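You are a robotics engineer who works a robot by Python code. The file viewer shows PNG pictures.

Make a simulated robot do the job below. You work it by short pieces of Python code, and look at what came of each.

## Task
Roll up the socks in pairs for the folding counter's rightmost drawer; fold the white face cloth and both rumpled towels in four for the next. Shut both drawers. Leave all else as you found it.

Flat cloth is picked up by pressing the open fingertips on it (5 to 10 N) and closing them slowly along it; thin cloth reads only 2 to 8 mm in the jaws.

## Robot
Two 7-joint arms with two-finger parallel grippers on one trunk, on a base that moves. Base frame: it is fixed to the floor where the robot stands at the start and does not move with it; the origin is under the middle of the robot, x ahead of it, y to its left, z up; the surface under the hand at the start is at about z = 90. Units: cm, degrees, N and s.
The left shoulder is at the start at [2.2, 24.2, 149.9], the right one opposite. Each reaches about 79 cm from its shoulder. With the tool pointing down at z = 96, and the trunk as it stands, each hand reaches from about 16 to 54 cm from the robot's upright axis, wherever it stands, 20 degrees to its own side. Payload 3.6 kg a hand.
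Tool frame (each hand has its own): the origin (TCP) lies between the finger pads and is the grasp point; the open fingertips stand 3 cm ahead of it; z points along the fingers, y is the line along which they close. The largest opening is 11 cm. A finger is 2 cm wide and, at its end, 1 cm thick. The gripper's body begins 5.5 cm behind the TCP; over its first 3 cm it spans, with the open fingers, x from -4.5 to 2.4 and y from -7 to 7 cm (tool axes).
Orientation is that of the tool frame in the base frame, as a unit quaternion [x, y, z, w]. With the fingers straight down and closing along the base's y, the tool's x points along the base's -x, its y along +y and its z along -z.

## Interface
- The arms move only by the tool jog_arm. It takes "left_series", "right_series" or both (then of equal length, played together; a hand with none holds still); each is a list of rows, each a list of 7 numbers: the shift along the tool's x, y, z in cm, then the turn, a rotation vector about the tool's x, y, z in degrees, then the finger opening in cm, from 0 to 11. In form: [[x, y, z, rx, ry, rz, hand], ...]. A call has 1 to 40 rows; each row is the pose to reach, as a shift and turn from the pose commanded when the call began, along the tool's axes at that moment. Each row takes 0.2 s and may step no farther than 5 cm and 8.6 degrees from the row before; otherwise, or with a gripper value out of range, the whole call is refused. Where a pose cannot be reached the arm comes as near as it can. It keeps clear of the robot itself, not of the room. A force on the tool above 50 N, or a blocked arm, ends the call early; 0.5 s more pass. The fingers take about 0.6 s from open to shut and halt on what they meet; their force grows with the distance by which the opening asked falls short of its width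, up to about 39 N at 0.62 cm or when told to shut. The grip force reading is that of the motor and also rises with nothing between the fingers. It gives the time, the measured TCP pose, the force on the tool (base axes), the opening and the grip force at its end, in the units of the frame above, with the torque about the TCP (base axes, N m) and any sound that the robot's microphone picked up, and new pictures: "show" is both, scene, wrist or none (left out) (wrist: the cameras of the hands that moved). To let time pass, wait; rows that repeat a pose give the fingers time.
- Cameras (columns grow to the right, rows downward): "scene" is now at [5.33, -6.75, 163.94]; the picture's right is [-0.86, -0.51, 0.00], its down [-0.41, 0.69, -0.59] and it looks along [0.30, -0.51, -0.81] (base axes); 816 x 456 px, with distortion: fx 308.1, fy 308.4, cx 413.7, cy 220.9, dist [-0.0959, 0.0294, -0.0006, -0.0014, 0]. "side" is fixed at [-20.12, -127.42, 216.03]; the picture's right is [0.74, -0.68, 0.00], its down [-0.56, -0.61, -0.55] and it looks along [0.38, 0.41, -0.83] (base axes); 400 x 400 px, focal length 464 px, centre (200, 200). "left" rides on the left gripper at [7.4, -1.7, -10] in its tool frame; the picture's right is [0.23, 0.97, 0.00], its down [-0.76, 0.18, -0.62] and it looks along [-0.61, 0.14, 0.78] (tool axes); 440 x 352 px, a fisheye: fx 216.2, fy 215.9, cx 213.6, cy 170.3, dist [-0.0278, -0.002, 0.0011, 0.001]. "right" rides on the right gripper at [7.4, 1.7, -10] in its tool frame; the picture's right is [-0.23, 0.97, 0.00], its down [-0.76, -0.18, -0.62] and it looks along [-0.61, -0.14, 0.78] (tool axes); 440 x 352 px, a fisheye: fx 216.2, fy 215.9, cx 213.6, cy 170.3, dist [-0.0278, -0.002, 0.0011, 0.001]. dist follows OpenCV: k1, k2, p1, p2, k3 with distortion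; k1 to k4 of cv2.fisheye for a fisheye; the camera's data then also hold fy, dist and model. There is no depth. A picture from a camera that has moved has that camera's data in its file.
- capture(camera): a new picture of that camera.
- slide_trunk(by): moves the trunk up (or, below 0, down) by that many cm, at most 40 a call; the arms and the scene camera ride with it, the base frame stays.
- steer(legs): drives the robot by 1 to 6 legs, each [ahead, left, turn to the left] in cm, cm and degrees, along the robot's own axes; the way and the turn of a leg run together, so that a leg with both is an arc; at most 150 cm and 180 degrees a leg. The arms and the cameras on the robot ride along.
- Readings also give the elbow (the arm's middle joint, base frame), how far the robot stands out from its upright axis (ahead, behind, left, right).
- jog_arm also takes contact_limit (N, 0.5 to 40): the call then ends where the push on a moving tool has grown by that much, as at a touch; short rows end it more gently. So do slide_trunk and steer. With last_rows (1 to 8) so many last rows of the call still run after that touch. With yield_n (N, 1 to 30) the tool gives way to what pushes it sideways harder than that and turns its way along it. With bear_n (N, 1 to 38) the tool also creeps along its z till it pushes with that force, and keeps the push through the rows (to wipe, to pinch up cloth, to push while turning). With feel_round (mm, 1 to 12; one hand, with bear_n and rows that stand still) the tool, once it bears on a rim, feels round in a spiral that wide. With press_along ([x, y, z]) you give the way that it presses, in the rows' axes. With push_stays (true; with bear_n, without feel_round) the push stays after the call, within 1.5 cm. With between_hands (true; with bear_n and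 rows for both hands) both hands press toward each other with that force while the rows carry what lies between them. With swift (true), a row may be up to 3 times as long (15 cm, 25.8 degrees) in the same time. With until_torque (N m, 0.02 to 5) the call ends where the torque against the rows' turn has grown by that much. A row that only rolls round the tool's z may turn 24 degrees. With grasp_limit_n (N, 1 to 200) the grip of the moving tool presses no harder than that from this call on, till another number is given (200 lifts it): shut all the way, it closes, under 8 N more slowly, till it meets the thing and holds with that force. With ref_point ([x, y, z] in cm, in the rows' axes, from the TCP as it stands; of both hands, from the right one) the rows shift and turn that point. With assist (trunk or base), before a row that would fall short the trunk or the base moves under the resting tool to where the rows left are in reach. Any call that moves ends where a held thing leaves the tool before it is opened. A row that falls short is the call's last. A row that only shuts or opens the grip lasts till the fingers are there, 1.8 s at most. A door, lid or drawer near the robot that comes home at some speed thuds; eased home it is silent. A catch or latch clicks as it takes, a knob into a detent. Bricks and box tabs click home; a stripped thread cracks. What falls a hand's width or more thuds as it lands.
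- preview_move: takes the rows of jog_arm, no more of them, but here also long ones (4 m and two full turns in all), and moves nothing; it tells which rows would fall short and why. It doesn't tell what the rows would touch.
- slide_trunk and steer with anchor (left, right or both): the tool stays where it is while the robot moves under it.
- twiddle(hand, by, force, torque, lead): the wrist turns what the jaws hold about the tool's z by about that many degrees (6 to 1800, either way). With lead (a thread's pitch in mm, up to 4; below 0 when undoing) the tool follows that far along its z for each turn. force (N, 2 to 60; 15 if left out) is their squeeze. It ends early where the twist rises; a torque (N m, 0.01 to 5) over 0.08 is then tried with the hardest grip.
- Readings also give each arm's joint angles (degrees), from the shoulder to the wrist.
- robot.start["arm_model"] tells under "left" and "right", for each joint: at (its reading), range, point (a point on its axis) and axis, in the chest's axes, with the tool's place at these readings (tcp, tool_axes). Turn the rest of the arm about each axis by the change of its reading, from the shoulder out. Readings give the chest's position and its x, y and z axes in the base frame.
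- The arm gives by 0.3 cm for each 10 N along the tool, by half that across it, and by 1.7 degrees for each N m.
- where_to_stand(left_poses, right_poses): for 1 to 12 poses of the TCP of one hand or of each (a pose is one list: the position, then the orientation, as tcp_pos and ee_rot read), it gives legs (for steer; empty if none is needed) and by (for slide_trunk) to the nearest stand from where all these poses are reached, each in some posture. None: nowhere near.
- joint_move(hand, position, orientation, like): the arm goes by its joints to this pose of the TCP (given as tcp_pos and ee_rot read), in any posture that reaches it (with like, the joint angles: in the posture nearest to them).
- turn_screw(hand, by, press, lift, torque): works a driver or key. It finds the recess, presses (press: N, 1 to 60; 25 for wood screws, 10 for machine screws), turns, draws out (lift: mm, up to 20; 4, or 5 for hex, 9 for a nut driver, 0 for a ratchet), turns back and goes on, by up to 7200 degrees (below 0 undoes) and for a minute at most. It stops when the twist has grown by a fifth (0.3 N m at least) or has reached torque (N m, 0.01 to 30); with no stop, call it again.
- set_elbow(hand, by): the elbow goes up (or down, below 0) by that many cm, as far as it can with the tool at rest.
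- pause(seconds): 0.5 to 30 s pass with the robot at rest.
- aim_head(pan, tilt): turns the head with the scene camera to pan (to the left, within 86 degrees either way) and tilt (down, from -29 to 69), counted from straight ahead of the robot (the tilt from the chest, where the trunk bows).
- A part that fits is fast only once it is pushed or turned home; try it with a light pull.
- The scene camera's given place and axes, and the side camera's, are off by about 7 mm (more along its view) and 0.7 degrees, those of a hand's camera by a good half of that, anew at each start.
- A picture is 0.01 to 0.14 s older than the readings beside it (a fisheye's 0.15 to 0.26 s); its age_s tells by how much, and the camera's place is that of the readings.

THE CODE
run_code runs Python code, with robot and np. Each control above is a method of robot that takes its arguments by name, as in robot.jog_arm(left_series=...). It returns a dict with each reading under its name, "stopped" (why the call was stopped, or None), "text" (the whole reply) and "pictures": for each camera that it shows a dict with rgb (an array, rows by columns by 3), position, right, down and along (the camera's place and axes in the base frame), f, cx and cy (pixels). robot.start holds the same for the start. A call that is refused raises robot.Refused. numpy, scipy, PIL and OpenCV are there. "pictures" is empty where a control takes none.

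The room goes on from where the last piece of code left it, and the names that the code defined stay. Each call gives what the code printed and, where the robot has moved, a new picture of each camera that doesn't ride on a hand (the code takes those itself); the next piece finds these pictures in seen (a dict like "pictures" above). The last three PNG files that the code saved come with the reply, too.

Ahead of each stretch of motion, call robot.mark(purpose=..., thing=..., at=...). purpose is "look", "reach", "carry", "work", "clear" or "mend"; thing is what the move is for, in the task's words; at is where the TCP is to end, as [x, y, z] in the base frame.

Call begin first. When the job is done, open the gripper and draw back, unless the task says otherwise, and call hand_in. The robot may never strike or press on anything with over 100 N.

Request:
begin()

```text
The code runs in /workdir/runs/start0.
time: 0.0
left_tcp_pos: [40.94, -1.56, 114.1]
left_ee_rot: [0.002, 1.0, 0.0, -0.003]
left_ft_force: [0.0, 0.0, 0.0]
left_moment: [0.0, 0.0, 0.0]
left_grip_width: 11.0
left_gripper_force: 0.1
left_joint angles: [30.5, -12.1, -35.6, 80.9, 68.6, -147.0, 99.2]
left_elbow: [19.41, 16.0, 125.0]
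right_tcp_pos: [35.44, -38.49, 110.93]
right_ee_rot: [-0.001, 1.0, -0.004, -0.002]
right_ft_force: [0.0, 0.0, 0.0]
right_moment: [0.0, 0.0, 0.0]
right_grip_width: 11.0
right_gripper_force: 0.0
right_joint angles: [5.8, 22.6, 7.7, 104.8, 143.6, 146.8, 119.2]
right_elbow: [7.79, -36.52, 121.61]
trunk travel left (down, up): [-61.2, 15.1]
robot x, y, heading: [-0.03, 0.19, -0.1]
stands out: [46.0, 28.0, 30.0, 45.0]
chest position: [0.27, -0.03, 149.87]
chest axes: [[1.0, 0.0, -0.0061], [0.0, 1.0, 0.0002], [0.0061, -0.0002, 1.0]]
head pan, tilt: [-59.1, 53.6]
at 0 s; pictures: scene, side
```

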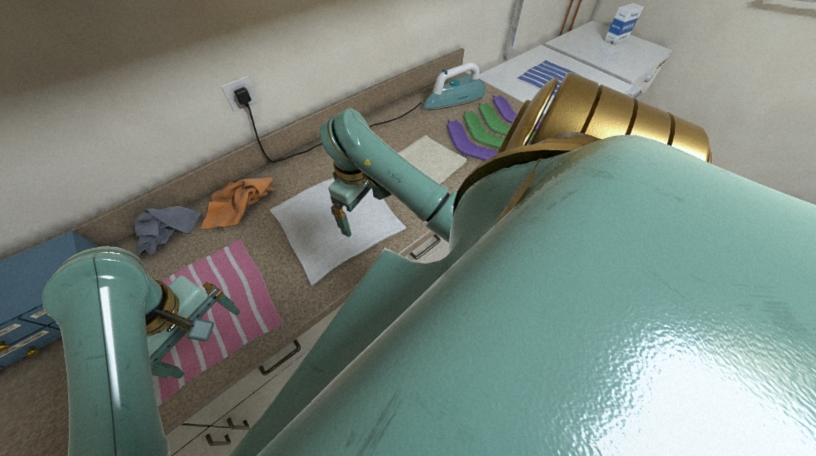

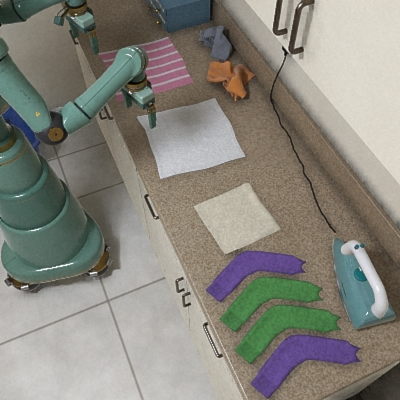

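```python
from PIL import Image
import cv2, json
print(robot.start.keys())
for k,v in robot.start.items():
    if k!='pictures': print(k, v)
for c,p in robot.start['pictures'].items():
    print(c,{k:v for k,v in p.items() if k!='rgb'})
def save(p,name,s=2,crop=None):
    im=p['rgb'] if isinstance(p,dict) else p
    if crop: im=im[crop[1]:crop[3],crop[0]:crop[2]]
    im=cv2.resize(im,None,fx=s,fy=s,interpolation=cv2.INTER_CUBIC)
    Image.fromarray(im).save(name)
P0=robot.start['pictures']
save(P0['scene'],'scene0.png',2)
save(P0['side'],'side0.png',3)
print([m for m in dir(robot) if not m.startswith('_')])
```

```text
dict_keys(['stopped', 'text', 'time', 'left_tcp_pos', 'left_ee_rot', 'left_ft_force', 'left_moment', 'left_grip_width', 'left_gripper_force', 'left_joint angles', 'left_elbow', 'right_tcp_pos', 'right_ee_rot', 'right_ft_force', 'right_moment', 'right_grip_width', 'right_gripper_force', 'right_joint angles', 'right_elbow', 'trunk travel left (down, up)', 'robot x, y, heading', 'stands out', 'chest position', 'chest axes', 'head pan, tilt', 'pictures', 'arm_model'])
stopped None
text time: 0.0
left_tcp_pos: [40.94, -1.56, 114.1]
left_ee_rot: [0.002, 1.0, 0.0, -0.003]
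left_ft_force: [0.0, 0.0, 0.0]
left_moment: [0.0, 0.0, 0.0]
left_grip_width: 11.0
left_gripper_force: 0.1
left_joint angles: [30.5, -12.1, -35.6, 80.9, 68.6, -147.0, 99.2]
left_elbow: [19.41, 16.0, 125.0]
right_tcp_pos: [35.44, -38.49, 110.93]
right_ee_rot: [-0.001, 1.0, -0.004, -0.002]
right_ft_force: [0.0, 0.0, 0.0]
right_moment: [0.0, 0.0, 0.0]
right_grip_width: 11.0
right_gripper_force: 0.0
right_joint angles: [5.8, 22.6, 7.7, 104.8, 143.6, 146.8, 119.2]
right_elbow: [7.79, -36.52, 121.61]
trunk travel left (down, up): [-61.2, 15.1]
robot x, y, heading: [-0.03, 0.19, -0.1]
stands out: [46.0, 28.0, 30.0, 45.0]
chest position: [0.27, -0.03, 149.87]
chest axes: [[1.0, 0.0, -0.0061], [0.0, 1.0, 0.0002], [0.0061, -0.0002, 1.0]]
head pan, tilt: [-59.1, 53.6]
time 0.0
left_tcp_pos [40.94, -1.56, 114.1]
left_ee_rot [0.002, 1.0, 0.0, -0.003]
left_ft_force [0.0, 0.0, 0.0]
left_moment [0.0, 0.0, 0.0]
left_grip_width 11.0
left_gripper_force 0.1
left_joint angles [30.5, -12.1, -35.6, 80.9, 68.6, -147.0, 99.2]
left_elbow [19.41, 16.0, 125.0]
right_tcp_pos [35.44, -38.49, 110.93]
right_ee_rot [-0.001, 1.0, -0.004, -0.002]
right_ft_force [0.0, 0.0, 0.0]
right_moment [0.0, 0.0, 0.0]
right_grip_width 11.0
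right_gripper_force 0.0
right_joint angles [5.8, 22.6, 7.7, 104.8, 143.6, 146.8, 119.2]
right_elbow [7.79, -36.52, 121.61]
trunk travel left (down, up) [-61.2, 15.1]
robot x, y, heading [-0.03, 0.19, -0.1]
stands out [46.0, 28.0, 30.0, 45.0]
chest position [0.27, -0.03, 149.87]
chest axes [[1.0, 0.0, -0.0061], [0.0, 1.0, 0.0002], [0.0061, -0.0002, 1.0]]
head pan, tilt [-59.1, 53.6]
arm_model {'left': {'at': [30.5, -12.12, -35.61, 80.93, 68.64, -147.0, 99.19], 'range': [[-66.0, 170.0], [-23.0, 147.0], [-147.0, 147.0], [2.0, 144.0], [-164.0, 164.0], [-164.0, 164.0], [-172.0, 172.0]], 'point': [[1.95, 17.39, 0.02], [1.95, 24.19, 0.02], [6.6, 22.23, -7.86], [19.3, 15.98, -24.74], [26.97, 10.15, -23.92], [40.85, -1.51, -16.49], [40.85, -1.51, -21.99]], 'axis': [[0.0, -1.0, 0.0002], [0.8615, 0.0001, 0.5078], [-0.4965, 0.2101, 0.8422], [-0.5883, -0.7949, -0.1485], [-0.7086, 0.5952, -0.379], [-0.8542, 0.1419, 0.5002], [0.0002, 0.0007, 1.0]], 'slides': [False, False, False, False, False, False, False], 'tcp': [40.84, -1.52, -35.49], 'tool_axes': [[-1.0, 0.0038, 0.0002], [0.0038, 1.0, -0.0007], [-0.0002, -0.0007, -1.0]]}, 'right': {'at': [5.79, 22.63, 7.73, 104.76, 143.62, 146.84, 119.15], 'range': [[-66.0, 170.0], [-23.0, 147.0], [-147.0, 147.0], [2.0, 144.0], [-164.0, 164.0], [-164.0, 164.0], [-172.0, 172.0]], 'point': [[1.95, -17.34, 0.03], [1.95, -24.15, 0.03], [2.83, -27.75, -8.57], [7.73, -36.52, -28.18], [17.24, -37.9, -27.14], [35.34, -38.33, -19.69], [35.36, -38.37, -25.19]], 'axis': [[0.0, -1.0, 0.0002], [-0.9949, 0.0, -0.1012], [0.0934, -0.3849, -0.9182], [-0.1725, -0.9146, 0.3658], [0.9244, -0.022, 0.3808], [0.7573, 0.4192, -0.5008], [0.0033, -0.0074, -1.0]], 'slides': [False, False, False, False, False, False, False], 'tcp': [35.4, -38.47, -38.69], 'tool_axes': [[-1.0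, -0.0014, -0.0033], [-0.0014, 1.0, -0.0074], [0.0033, -0.0074, -1.0]]}}
scene {'position': array([  5.33,  -6.75, 163.94]), 'right': array([-8.585e-01, -5.128e-01,  2.000e-04]), 'down': array([-0.4131,  0.6914, -0.5927]), 'along': array([ 0.3038, -0.5089, -0.8054]), 'f': 308.1, 'cx': 413.7, 'cy': 220.9, 'fy': 308.4, 'dist': array([-0.0959,  0.0294, -0.0006, -0.0014,  0.    ]), 'model': 'radial', 'age_s': 0.034}
right {'position': array([ 28.02, -36.73, 120.95]), 'right': array([ 0.2267,  0.9739, -0.006 ]), 'down': array([ 0.7634, -0.1739,  0.6221]), 'along': array([ 0.6048, -0.1456, -0.7829]), 'f': 216.2, 'cx': 213.6, 'cy': 170.3, 'fy': 215.9, 'dist': array([-0.0278, -0.002 ,  0.0011,  0.001 ]), 'model': 'fisheye', 'age_s': 0.172}
left {'position': array([ 33.48,  -3.14, 124.25]), 'right': array([-0.2226,  0.9749,  0.0025]), 'down': array([0.7664, 0.1735, 0.6185]), 'along': array([ 0.6026,  0.1396, -0.7858]), 'f': 216.2, 'cx': 213.6, 'cy': 170.3, 'fy': 215.9, 'dist': array([-0.0278, -0.002 ,  0.0011,  0.001 ]), 'model': 'fisheye', 'age_s': 0.176}
side {'position': array([ -20.12, -127.42,  216.03]), 'right': array([ 0.7351, -0.6779,  0.    ]), 'down': array([-0.564 , -0.6116, -0.5548]), 'along': array([ 0.3761,  0.4079, -0.832 ]), 'f': 463.7, 'cx': 200.0, 'cy': 200.0, 'age_s': 0.029}
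['Refused', 'start']
at 0 s; pictures: scene0.png, side0.png
```

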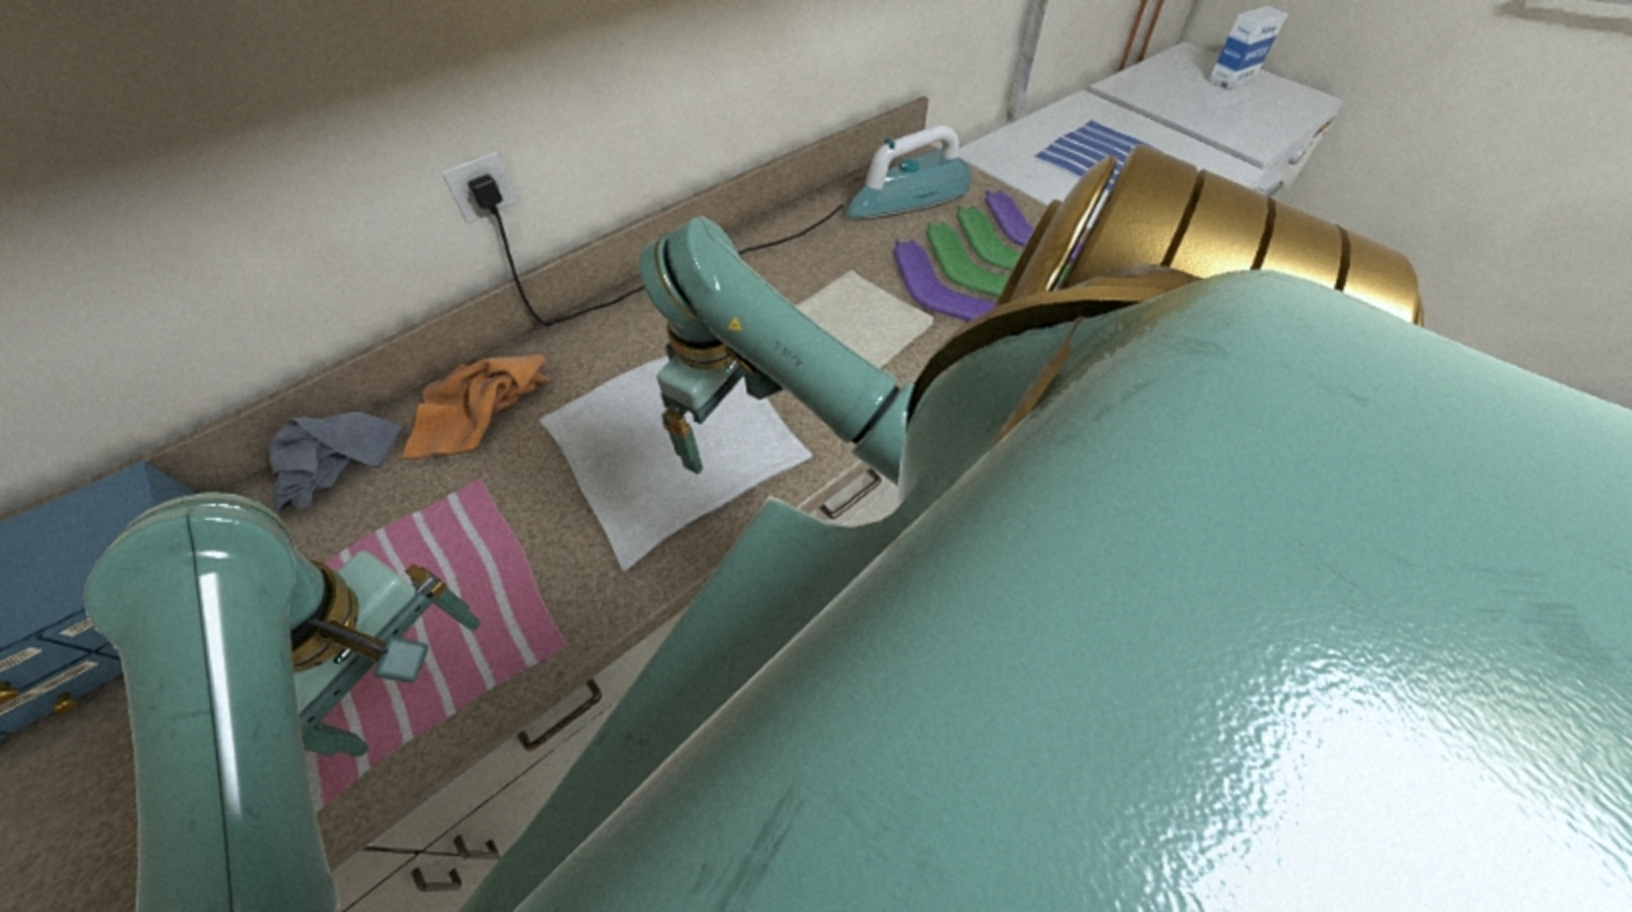

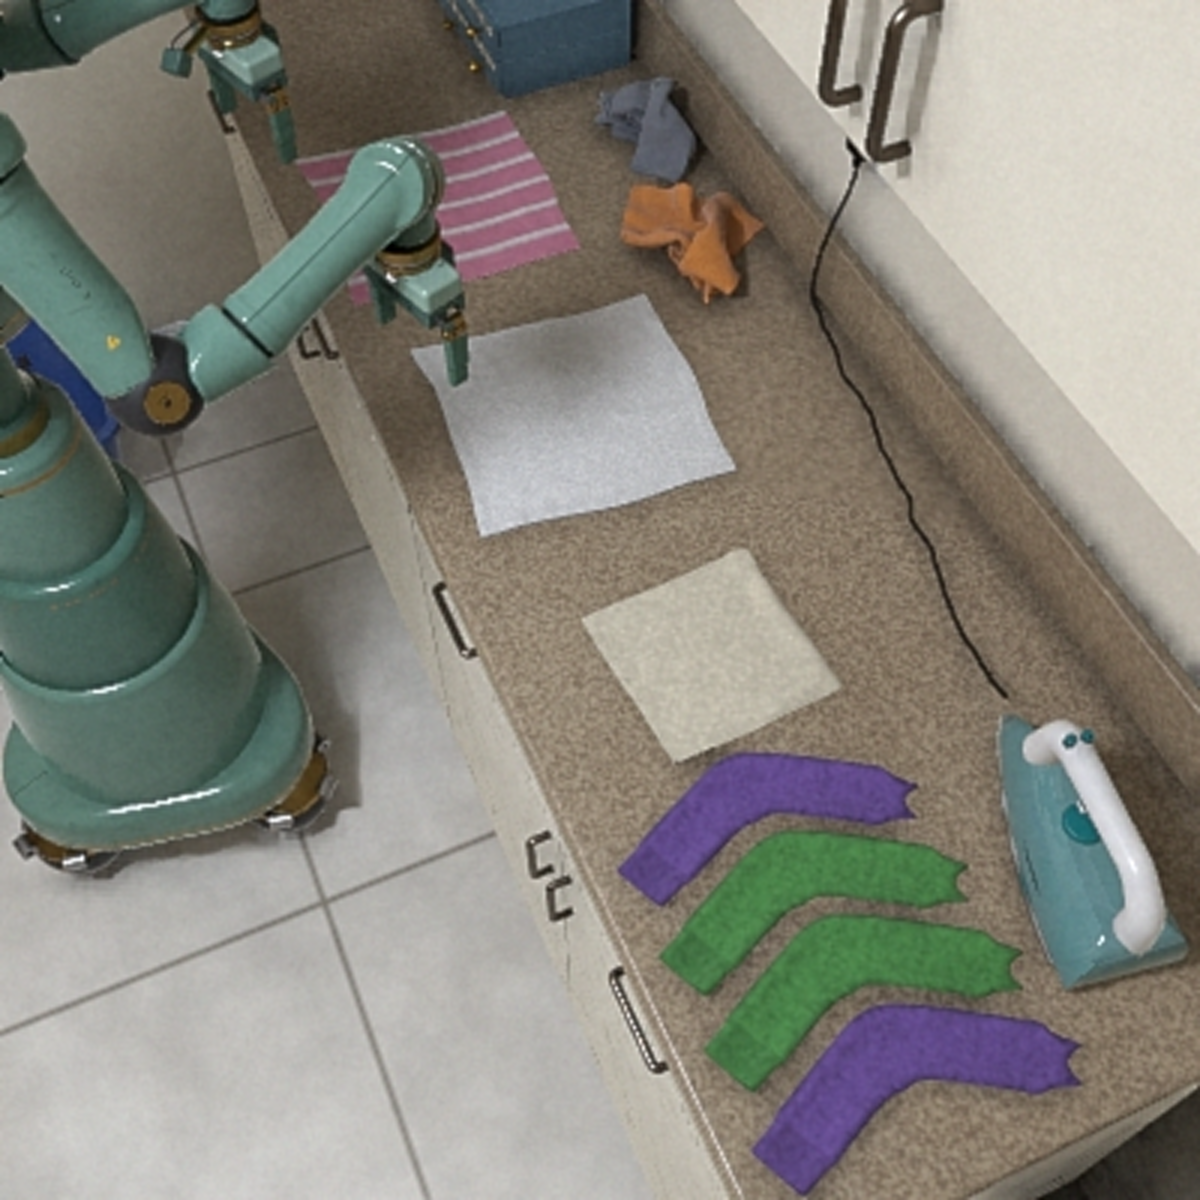

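```python
from scipy.spatial.transform import Rotation as Rot
def proj(p,X):
    X=np.atleast_2d(np.array(X,float))
    d=X-np.array(p['position'])
    x=d@np.array(p['right']);y=d@np.array(p['down']);z=d@np.array(p['along'])
    fx=p['f'];fy=p.get('fy',fx)
    m=p.get('model',None)
    if m=='fisheye':
        r=np.hypot(x,y);th=np.arctan2(r,z);k=p['dist']
        td=th*(1+k[0]*th**2+k[1]*th**4+k[2]*th**6+k[3]*th**8)
        s=td/np.maximum(r,1e-9)
        u=x*s;v=y*s
        bad=th>1.5
    else:
        zz=np.maximum(z,1e-6)
        u=x/zz;v=y/zz;bad=z<=0
        if m=='radial':
            k1,k2,p1,p2,k3=p['dist'];r2=u*u+v*v
            bad=bad|(r2>4)
            f=1+k1*r2+k2*r2*r2+k3*r2**3
            u,v=u*f+2*p1*u*v+p2*(r2+2*u*u), v*f+p1*(r2+2*v*v)+2*p2*u*v
    out=np.stack([u*fx+p['cx'],v*fy+p['cy']],1)
    out[bad]=-1e4
    return out
def ray(p,uv):
    uv=np.atleast_2d(np.array(uv,float))
    fx=p['f'];fy=p.get('fy',fx)
    K=np.array([[fx,0,p['cx']],[0,fy,p['cy']],[0,0,1]])
    m=p.get('model',None)
    if m=='fisheye':
        a=(uv[:,0]-p['cx'])/fx;b=(uv[:,1]-p['cy'])/fy;td=np.hypot(a,b);k=p['dist'];th=td.copy()
        for i in range(20):
            th=td/(1+k[0]*th**2+k[1]*th**4+k[2]*th**6+k[3]*th**8)
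        s=np.sin(th)/np.maximum(td,1e-9)
        c=np.stack([a*s,b*s,np.cos(th)],1)
    else:
        if m=='radial':
            n=cv2.undistortPointsIter(uv.reshape(-1,1,2),K,np.array(p['dist'],float),None,None,(cv2.TERM_CRITERIA_COUNT|cv2.TERM_CRITERIA_EPS,50,1e-9)).reshape(-1,2)
        else: n=np.stack([(uv[:,0]-p['cx'])/fx,(uv[:,1]-p['cy'])/fy],1)
        c=np.c_[n,np.ones(len(n))]
    R=np.array([p['right'],p['down'],p['along']])
    d=c@R
    return d/np.linalg.norm(d,axis=1,keepdims=True)
def onz(p,uv,z=90):
    d=ray(p,uv);o=np.array(p['position'])
    t=(z-o[2])/d[:,2]
    return np.round(o+d*t[:,None],2)
def onx(p,uv,x):
    d=ray(p,uv);o=np.array(p['position'])
    t=(x-o[0])/d[:,0]
    return np.round(o+d*t[:,None],2)
def tri(*obs):
    A=np.zeros((3,3));b=np.zeros(3)
    for p,uv in obs:
        d=ray(p,uv)[0];M=np.eye(3)-np.outer(d,d);A+=M;b+=M@np.array(p['position'])
    X=np.linalg.solve(A,b)
    res=[np.linalg.norm(np.cross(X-np.array(p['position']),ray(p,uv)[0])) for p,uv in obs]
    return np.round(X,2),np.round(res,2)
def ortho(p,xr,yr,z=90,s=8,name=None,grid=10,marks=None):
    # picture up = +x, picture left = +y
    xs=np.arange(xr[1],xr[0],-1/s);ys=np.arange(yr[1],yr[0],-1/s)
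    Y,X=np.meshgrid(ys,xs)
    uv=proj(p,np.c_[X.ravel(),Y.ravel(),np.full(X.size,z)]).reshape(X.shape+(2,)).astype(np.float32)
    im=cv2.remap(p['rgb'],uv[...,0],uv[...,1],cv2.INTER_CUBIC)
    raw=im.copy()
    if grid:
        ov=im.copy()
        for x in np.arange(np.ceil(xr[0]/grid)*grid,xr[1],grid):
            r=int(round((xr[1]-x)*s));cv2.line(ov,(0,r),(im.shape[1],r),(255,255,0),1)
        for y in np.arange(np.ceil(yr[0]/grid)*grid,yr[1],grid):
            c=int(round((yr[1]-y)*s));cv2.line(ov,(c,0),(c,im.shape[0]),(255,255,0),1)
        im=cv2.addWeighted(im,0.7,ov,0.3,0)
        for x in np.arange(np.ceil(xr[0]/grid)*grid,xr[1],grid):
            r=int(round((xr[1]-x)*s));cv2.putText(im,'%g'%x,(2,r-2),0,0.45,(255,255,0),1,cv2.LINE_AA)
        for y in np.arange(np.ceil(yr[0]/grid)*grid,yr[1],grid):
            c=int(round((yr[1]-y)*s));cv2.putText(im,'%g'%y,(c+2,12),0,0.45,(255,255,0),1,cv2.LINE_AA)
    if marks is not None:
        for m in marks:
            cv2.drawMarker(im,(int(round((yr[1]-m[1])*s)),int(round((xr[1]-m[0])*s))),(255,0,0),cv2.MARKER_CROSS,10,1)
    if name: Image.fromarray(im).save(name)
    return raw
ortho(P0['side'],(10,100),(-150,30),90,8,'o_side.png')
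ortho(P0['scene'],(10,100),(-150,30),90,8,'o_scene.png')
im=np.concatenate([P0['left']['rgb'],P0['right']['rgb']],1);save(im,'hands.png',2)
```

```text
at 0 s; pictures: o_side.png, o_scene.png, hands.png
```

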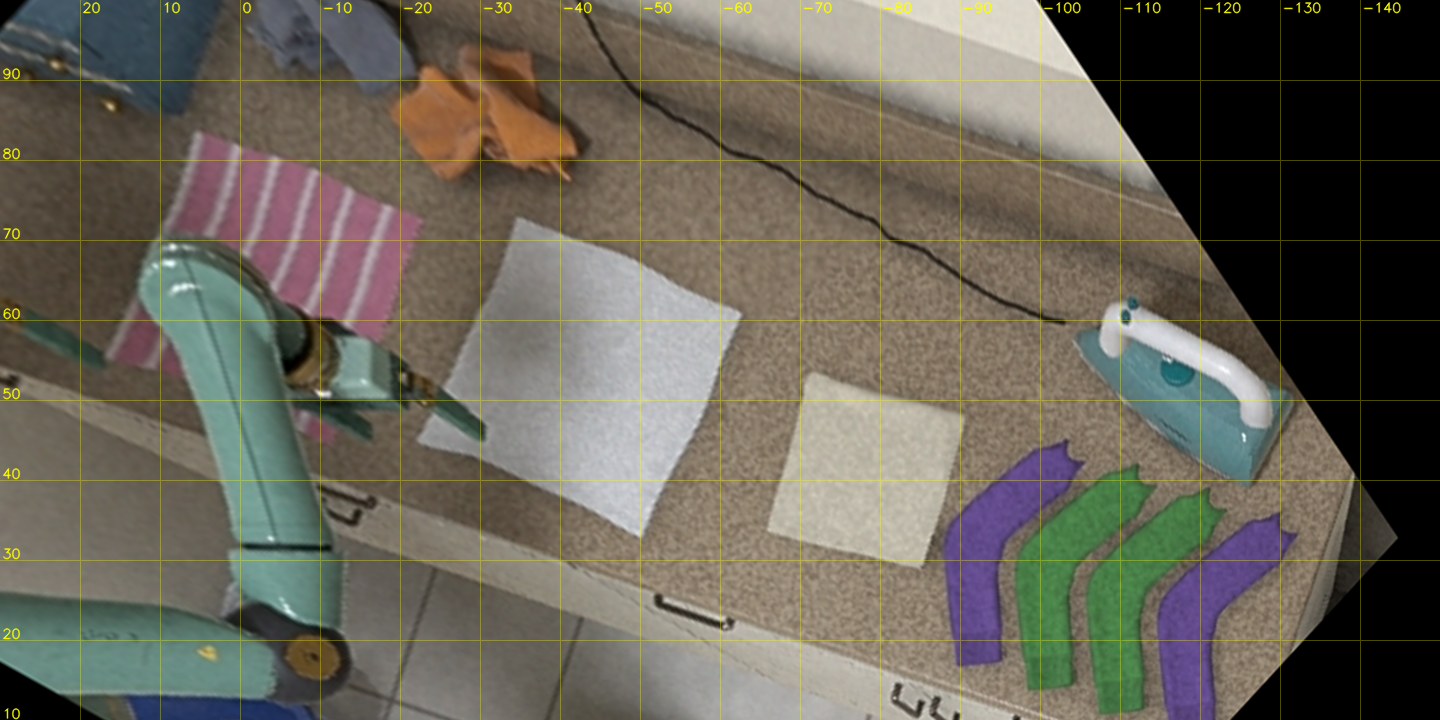

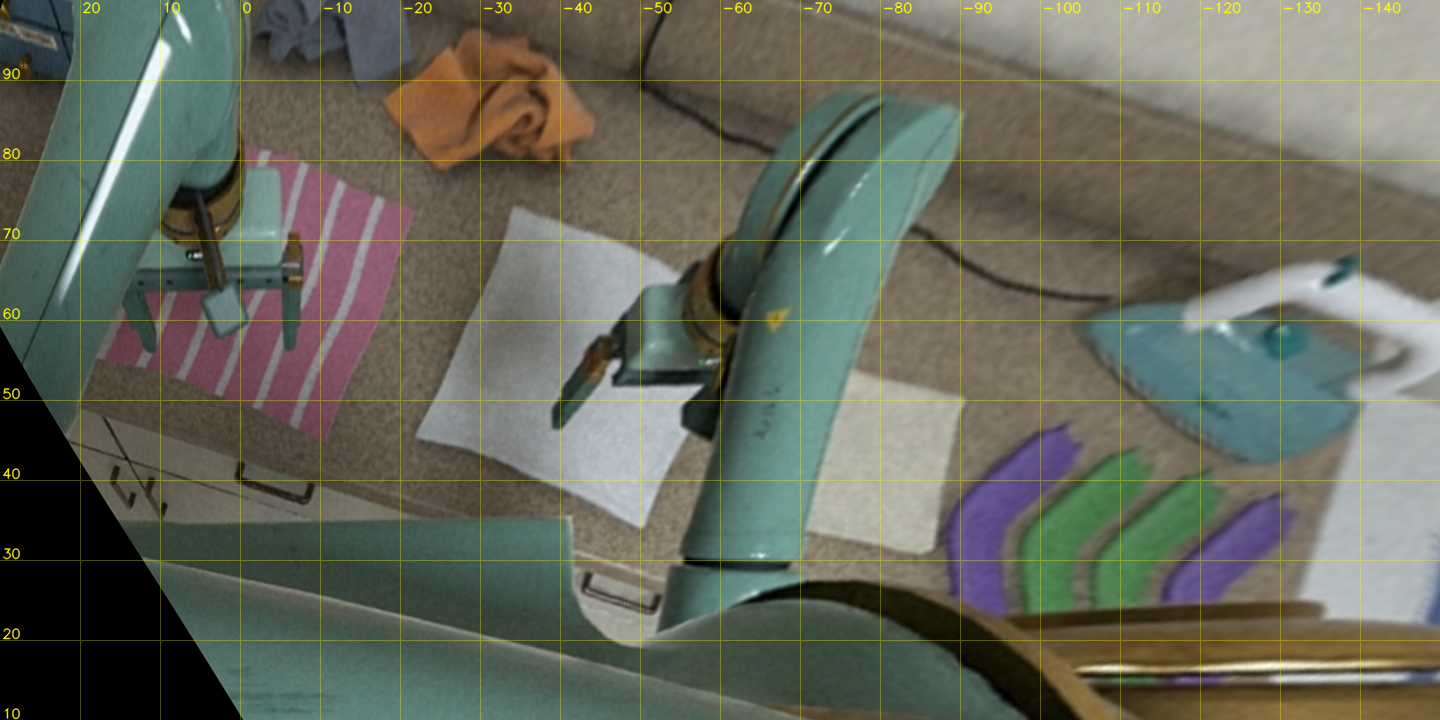

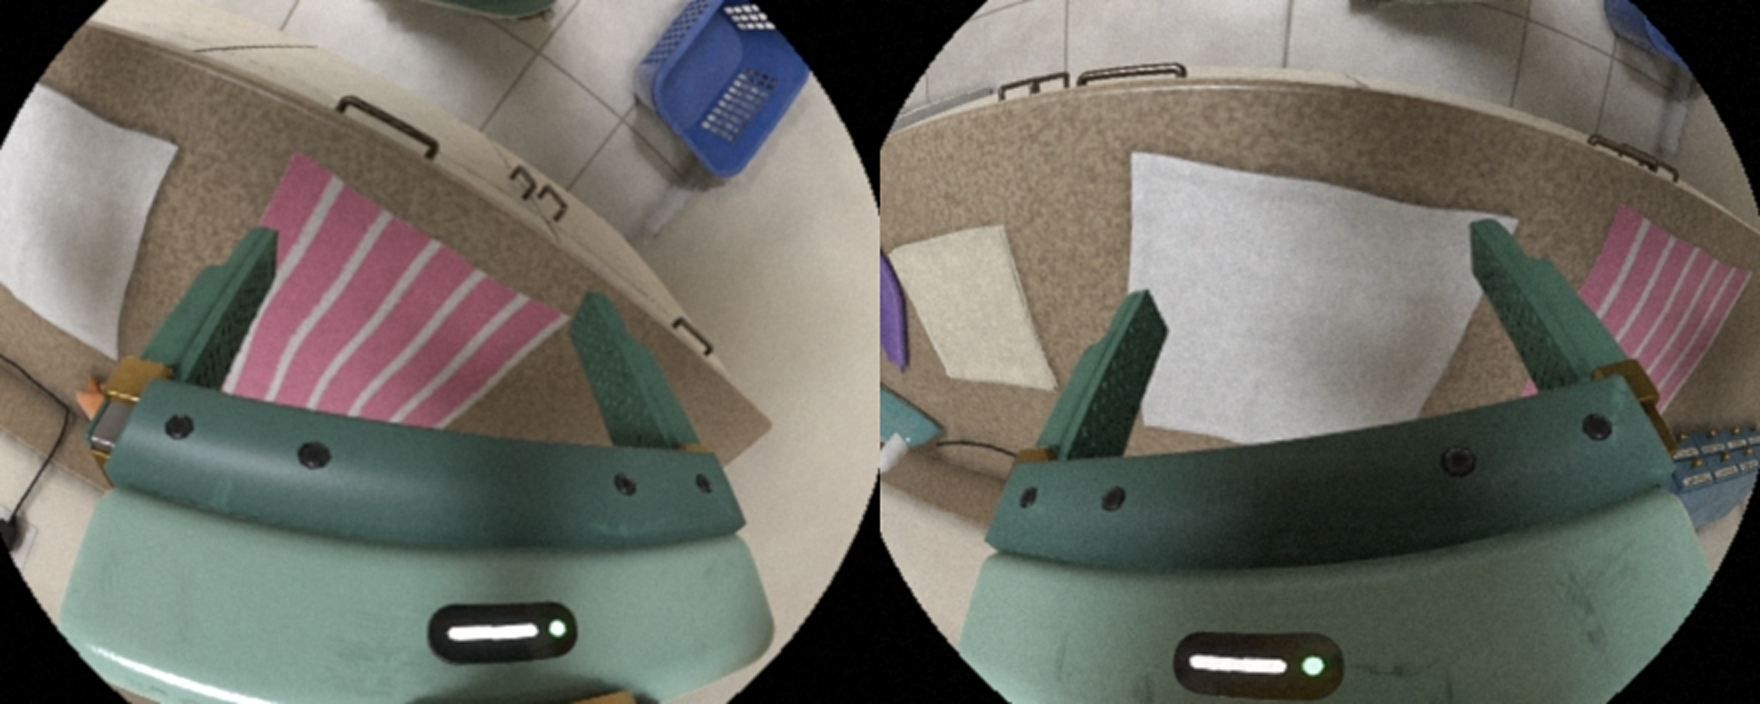

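```python
sd=P0['side'];sc=P0['scene'];L0=P0['left'];R0=P0['right']
save(sd,'a.png',6,crop=(110,170,260,400))
save(sc,'b.png',5,crop=(150,200,470,456))
save(R0,'c.png',4,crop=(0,0,440,200))
```

```text
at 0 s; pictures: a.png, b.png, c.png
```

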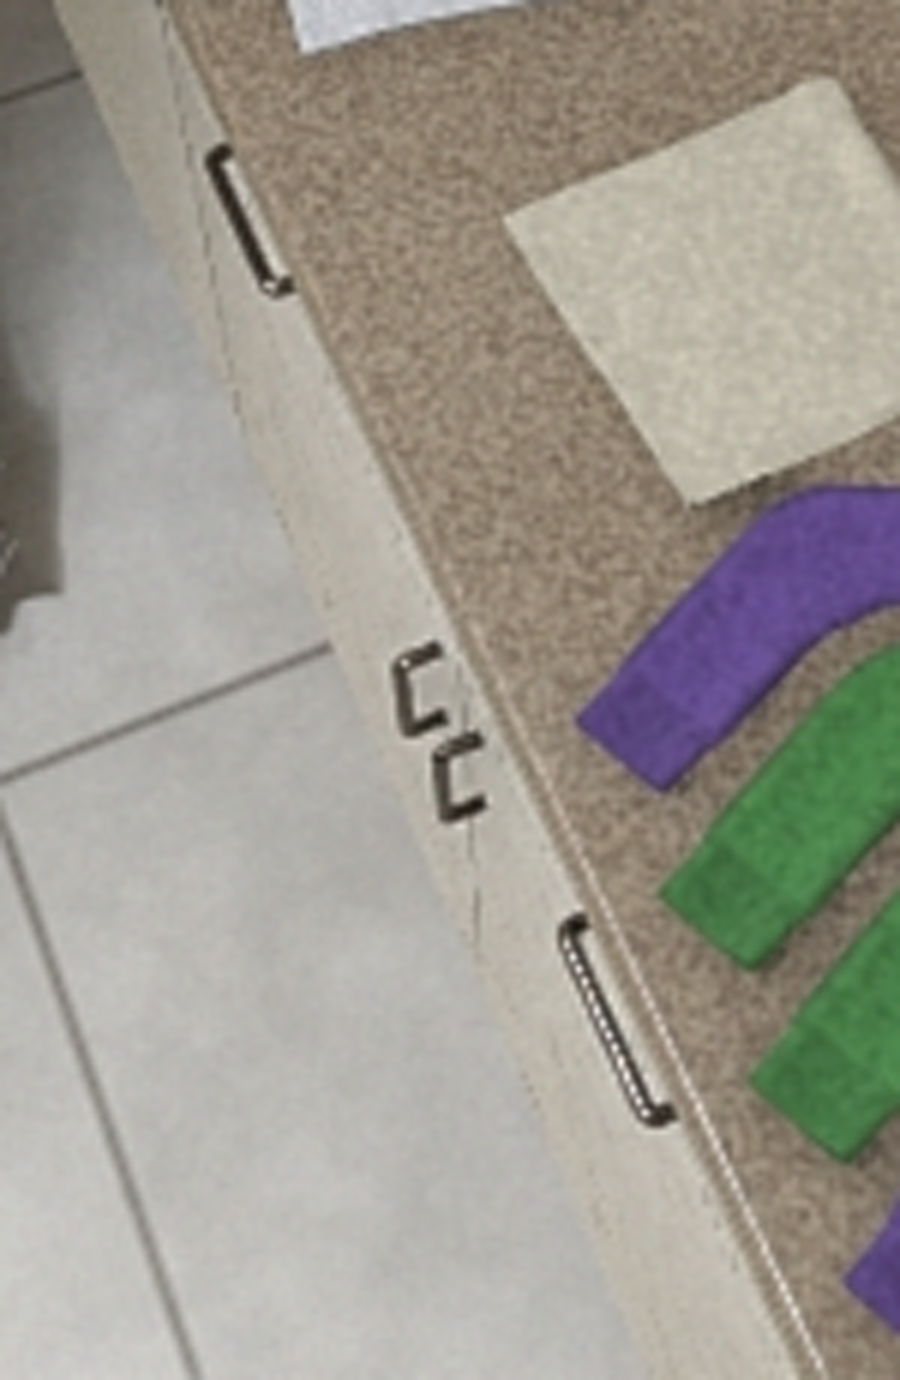

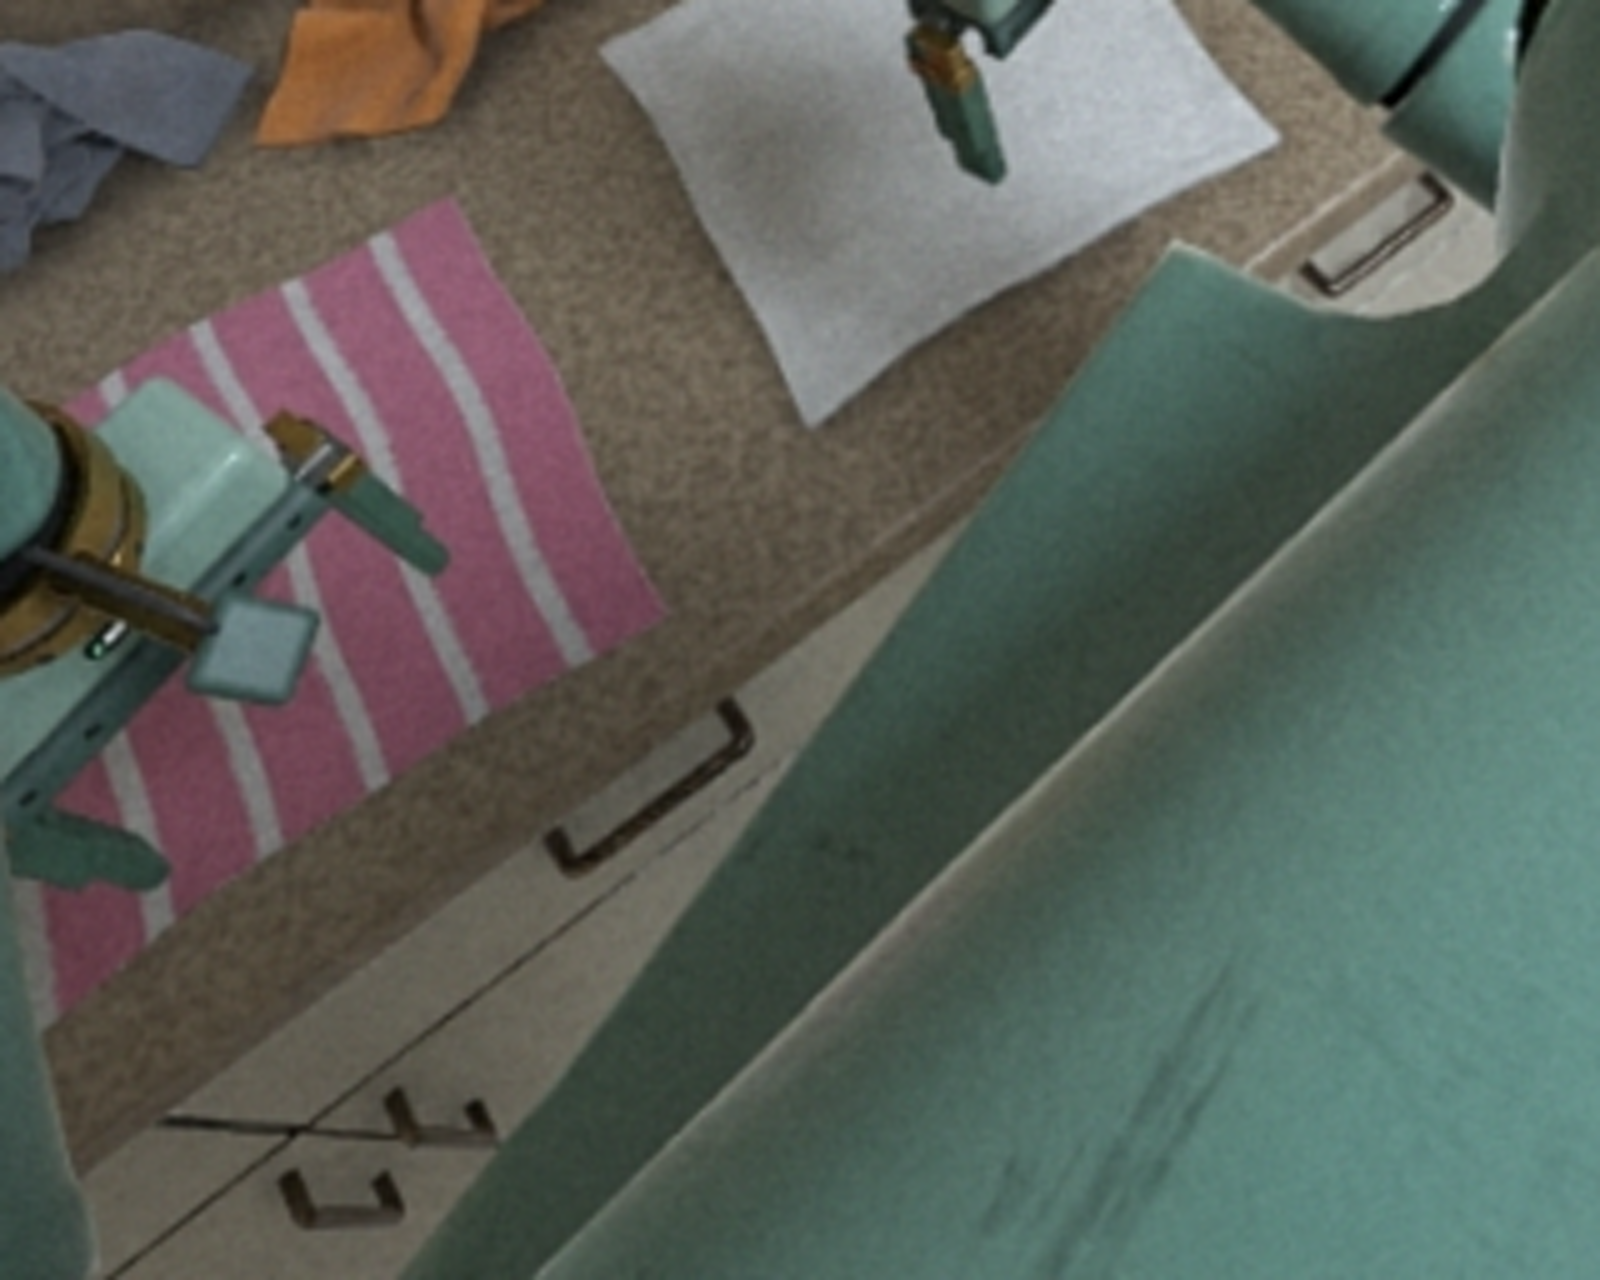

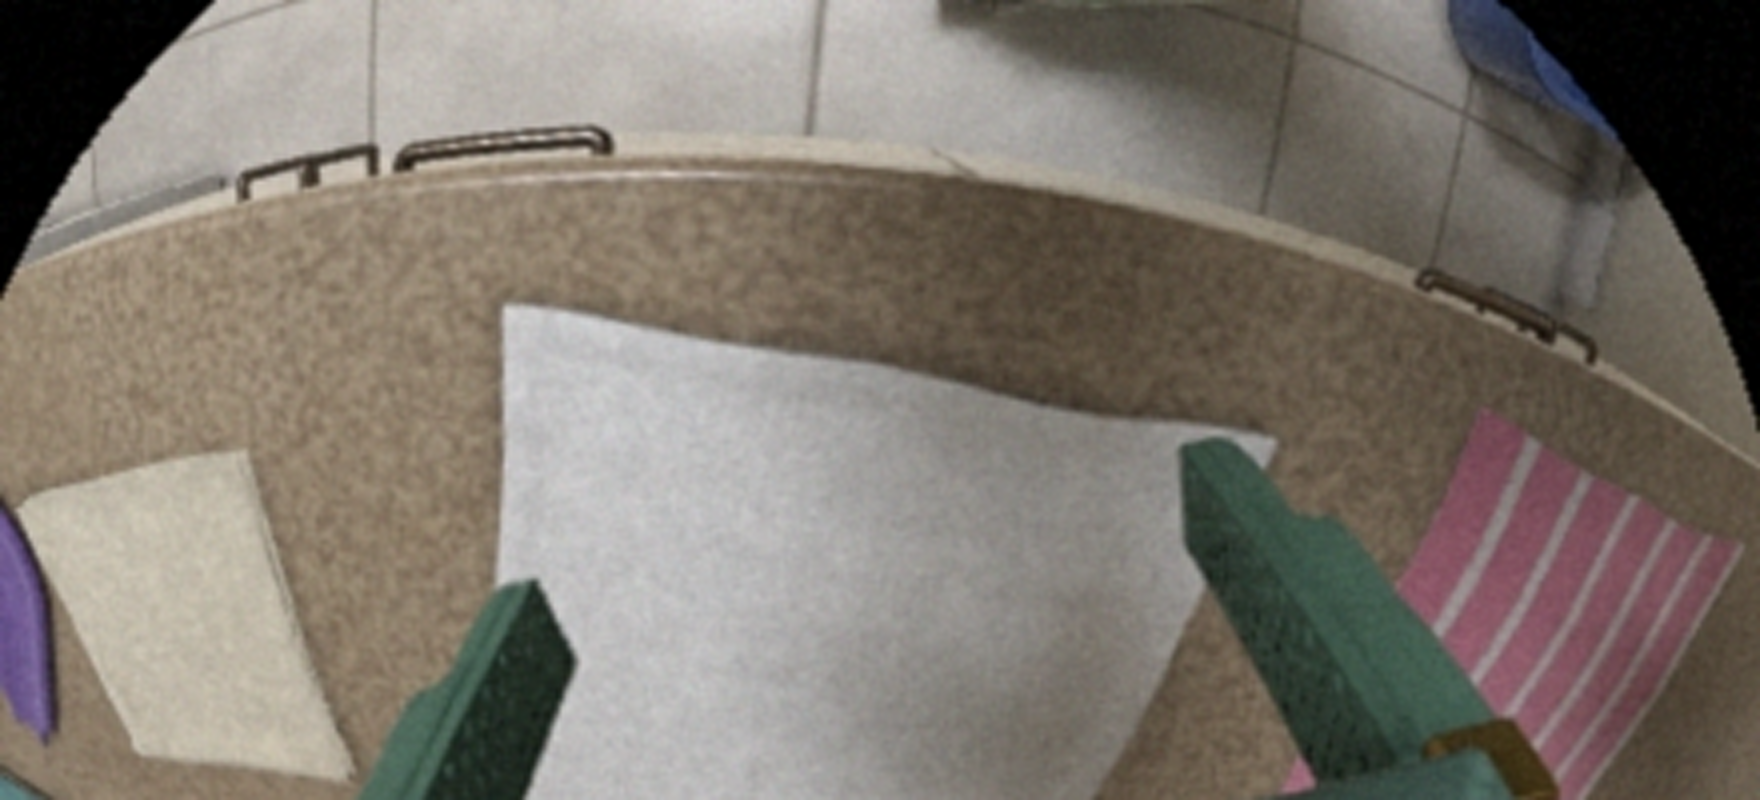

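```python
def A(u,v,s,c): return (c[0]+(u+0.5)/s-0.5,c[1]+(v+0.5)/s-0.5)
a=lambda u,v:A(u,v,6,(110,170)); b=lambda u,v:A(u,v,5,(150,200)); c=lambda u,v:A(u,v,4,(0,0))
print('white NR',tri((sd,a(301,54)),(sc,b(1281,137)),(R0,c(503,303))))
print('white NL',tri((sd,A(411,349,3,(0,0))),(sc,b(812,430)),(R0,c(1278,438))))
print('pink NR',tri((sc,b(668,610)),(R0,c(1482,408)),(L0,A(295,152,2,(0,0)))))
print('h2 left',tri((sd,a(212,158)),(sc,b(1328,290)),(R0,c(603,133))))
print('h2 right',tri((sd,a(272,290)),(sc,b(1445,200)),(R0,c(404,152))))
print('h1 left',tri((sd,a(566,933)),(R0,c(372,150))))
print('h1 right',tri((sd,a(652,1118)),(R0,c(240,180))))
print('h3 r',tri((sc,b(745,742)),(L0,A(345,100,2,(0,0)))))
print('h3 l',tri((sc,b(572,866)),(L0,A(436,144,2,(0,0)))))
e1=onz(sd,[a(822,1372),a(620,948),a(480,660),a(310,290)],90);print(e1)
e2=onz(sc,[b(1400,152),b(1245,268),b(1000,452),b(750,640)],90);print(e2)
e3=onz(R0,[c(300,205),c(500,180),c(700,174),c(900,180)],90);print(e3)
for e in (e1,e2,e3):
    k=np.polyfit(e[:,1],e[:,0],1);print(np.degrees(np.arctan(k[0])),k[1])
```

```text
white NR (array([ 32.33, -50.36,  91.1 ]), array([0.32, 1.46, 1.38]))
white NL (array([ 44.73, -21.98,  89.53]), array([0.45, 0.69, 1.14]))
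pink NR (array([ 43.29, -11.37,  90.67]), array([1.33, 0.8 , 0.61]))
h2 left (array([ 27.23, -47.25,  82.63]), array([0.46, 1.5 , 1.47]))
h2 right (array([ 24.13, -56.54,  82.77]), array([0.52, 1.56, 1.45]))
h1 left (array([ 17.87, -83.85,  41.26]), array([3.25, 3.25]))
h1 right (array([ 13.24, -96.97,  45.89]), array([2.83, 2.83]))
h3 r (array([38.12, -8.41, 88.7 ]), array([0.35, 0.35]))
h3 l (array([40.23, -0.28, 90.35]), array([0.56, 0.56]))
[[   4.49 -118.19   90.  ]
 [  10.78  -99.17   90.  ]
 [  15.6   -84.17   90.  ]
 [  23.13  -62.31   90.  ]]
[[ 27.55 -53.02  90.  ]
 [ 31.12 -41.8   90.  ]
 [ 36.06 -26.04  90.  ]
 [ 40.47 -11.83  90.  ]]
[[ 23.5  -58.45  90.  ]
 [ 26.47 -49.75  90.  ]
 [ 28.86 -42.64  90.  ]
 [ 30.83 -36.02  90.  ]]
18.41127648887752 43.77824902631789
17.409636390304545 44.20175877212389
18.172126131757164 42.7489314260259
at 0 s; pictures: none, as the robot has not moved
```

```python
TH=np.radians(-18.0)
RC=np.array([[np.cos(TH),-np.sin(TH),0],[np.sin(TH),np.cos(TH),0],[0,0,1]])  # counter->base
def c2b(p): return np.array(p,float)@RC.T
def b2c(p): return np.array(p,float)@RC
def camC(p):
    q=dict(p)
    for k in('position','right','down','along'): q[k]=b2c(p[k])
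    return q
sdC=camC(sd);scC=camC(sc)
ortho(sdC,(30,115),(-130,50),90,8,'o_side.png')
ortho(scC,(30,115),(-130,50),90,8,'o_scene.png')
AM=robot.start['arm_model']
def fk(hand,q,allp=False):
    m=AM[hand];R=np.eye(3);t=np.zeros(3);pts=[];axs=[]
    for i in range(7):
        ax=np.array(m['axis'][i]);ax=ax/np.linalg.norm(ax);p=np.array(m['point'][i])
        pts.append(R@p+t);axs.append(R@ax)
        Ri=Rot.from_rotvec(ax*np.radians(q[i]-m['at'][i])).as_matrix()
        t=t+R@(p-Ri@p);R=R@Ri
    T=np.array(m['tool_axes']).T
    if allp: return R@np.array(m['tcp'])+t,R@T,np.array(pts),np.array(axs)
    return R@np.array(m['tcp'])+t,R@T
print(fk('right',[0,0,0,0,0,0,0],True))
print(b2c([[25.7,-51.9,82.7]]))
for u in ([(566,933),(652,1118)],[(212,158),(272,290)]):
    print(onz(sdC,[a(*x) for x in u],82.5))
```

```text
(array([  1.98772161, -24.16508803, -78.97027352]), array([[-1.00000636e+00,  1.04904674e-04,  3.40499802e-04],
       [ 1.29277820e-04,  1.00002835e+00, -1.29649364e-04],
       [-3.50867232e-04, -1.24993224e-04, -1.00003276e+00]]), array([[ 1.95000000e+00, -1.73400000e+01,  3.00000000e-02],
       [ 1.94986260e+00, -2.41500000e+01,  3.00069485e-02],
       [ 1.95800945e+00, -2.41464669e+01, -9.33451766e+00],
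       [ 4.88203495e+00, -2.41514168e+01, -3.11731314e+01],
       [ 1.97611377e+00, -2.41541251e+01, -4.03916842e+01],
       [ 1.98609499e+00, -2.41605753e+01, -5.99696631e+01],
       [ 1.98767499e+00, -2.41632446e+01, -6.54698440e+01]]), array([[ 0.00000000e+00, -9.99999980e-01,  1.99999996e-04],
       [-9.99999950e-01,  2.01762079e-05, -3.15547859e-04],
       [ 3.17364999e-04, -1.40244733e-04, -9.99999940e-01],
       [-1.08745260e-04, -9.99999989e-01,  9.97306682e-05],
       [ 3.96787857e-04, -5.86151894e-05, -9.99999920e-01],
       [ 1.23776290e-04, -8.65990655e-01, -5.00060166e-01],
       [ 3.40488625e-04, -1.29645108e-04, -9.99999934e-01]]))
[[ 40.48013448 -41.41809644  82.7       ]]
[[ 40.05 -87.04  82.5 ]
 [ 39.98 -96.78  82.5 ]]
[[ 40.71 -36.93  82.5 ]
 [ 40.56 -46.74  82.5 ]]
at 0 s; pictures: o_side.png, o_scene.png
```

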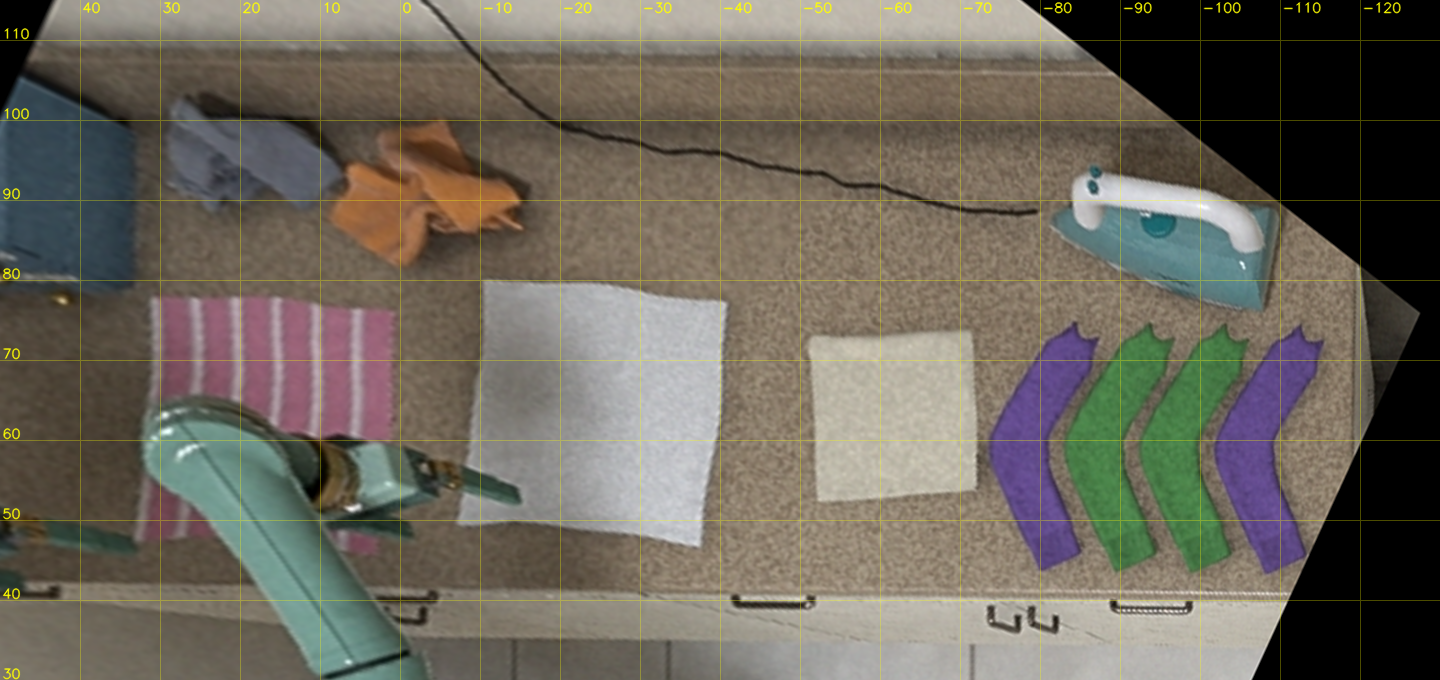

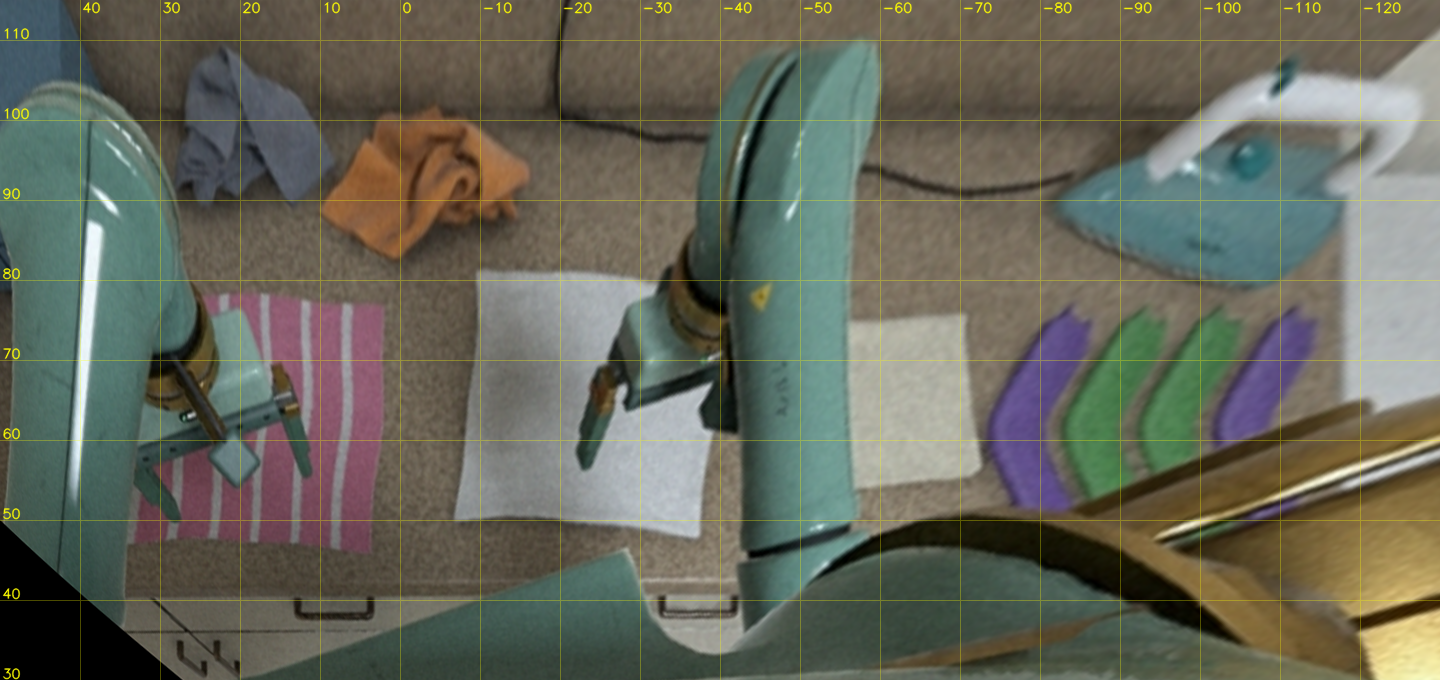

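```python
ortho(scC,(0,115),(-260,-90),86,6,'o_scene.png')
im=cv2.resize(sd['rgb'],None,fx=3,fy=3,interpolation=cv2.INTER_CUBIC)
def poly(im,p,X,s,col,closed=True):
    uv=(proj(p,X)+0.5)*s-0.5
    cv2.polylines(im,[np.round(uv).astype(np.int32)],closed,col,1,cv2.LINE_AA)
t=np.linspace(0,2*np.pi,60)
for r,z in((12,80),(15,60),(9,100)):
    poly(im,sd,np.c_[r*np.cos(t),r*np.sin(t),z+0*t],3,(255,0,0))
for z in(0,15):
    poly(im,sd,[[28,25,z],[28,-25,z],[-28,-25,z],[-28,25,z]],3,(255,255,0))
Image.fromarray(im[200:1000,:600]).save('a.png')
ortho(camC(R0),(-40,60),(-180,60),0,5,'b.png')
```

```text
at 0 s; pictures: o_scene.png, a.png, b.png
```

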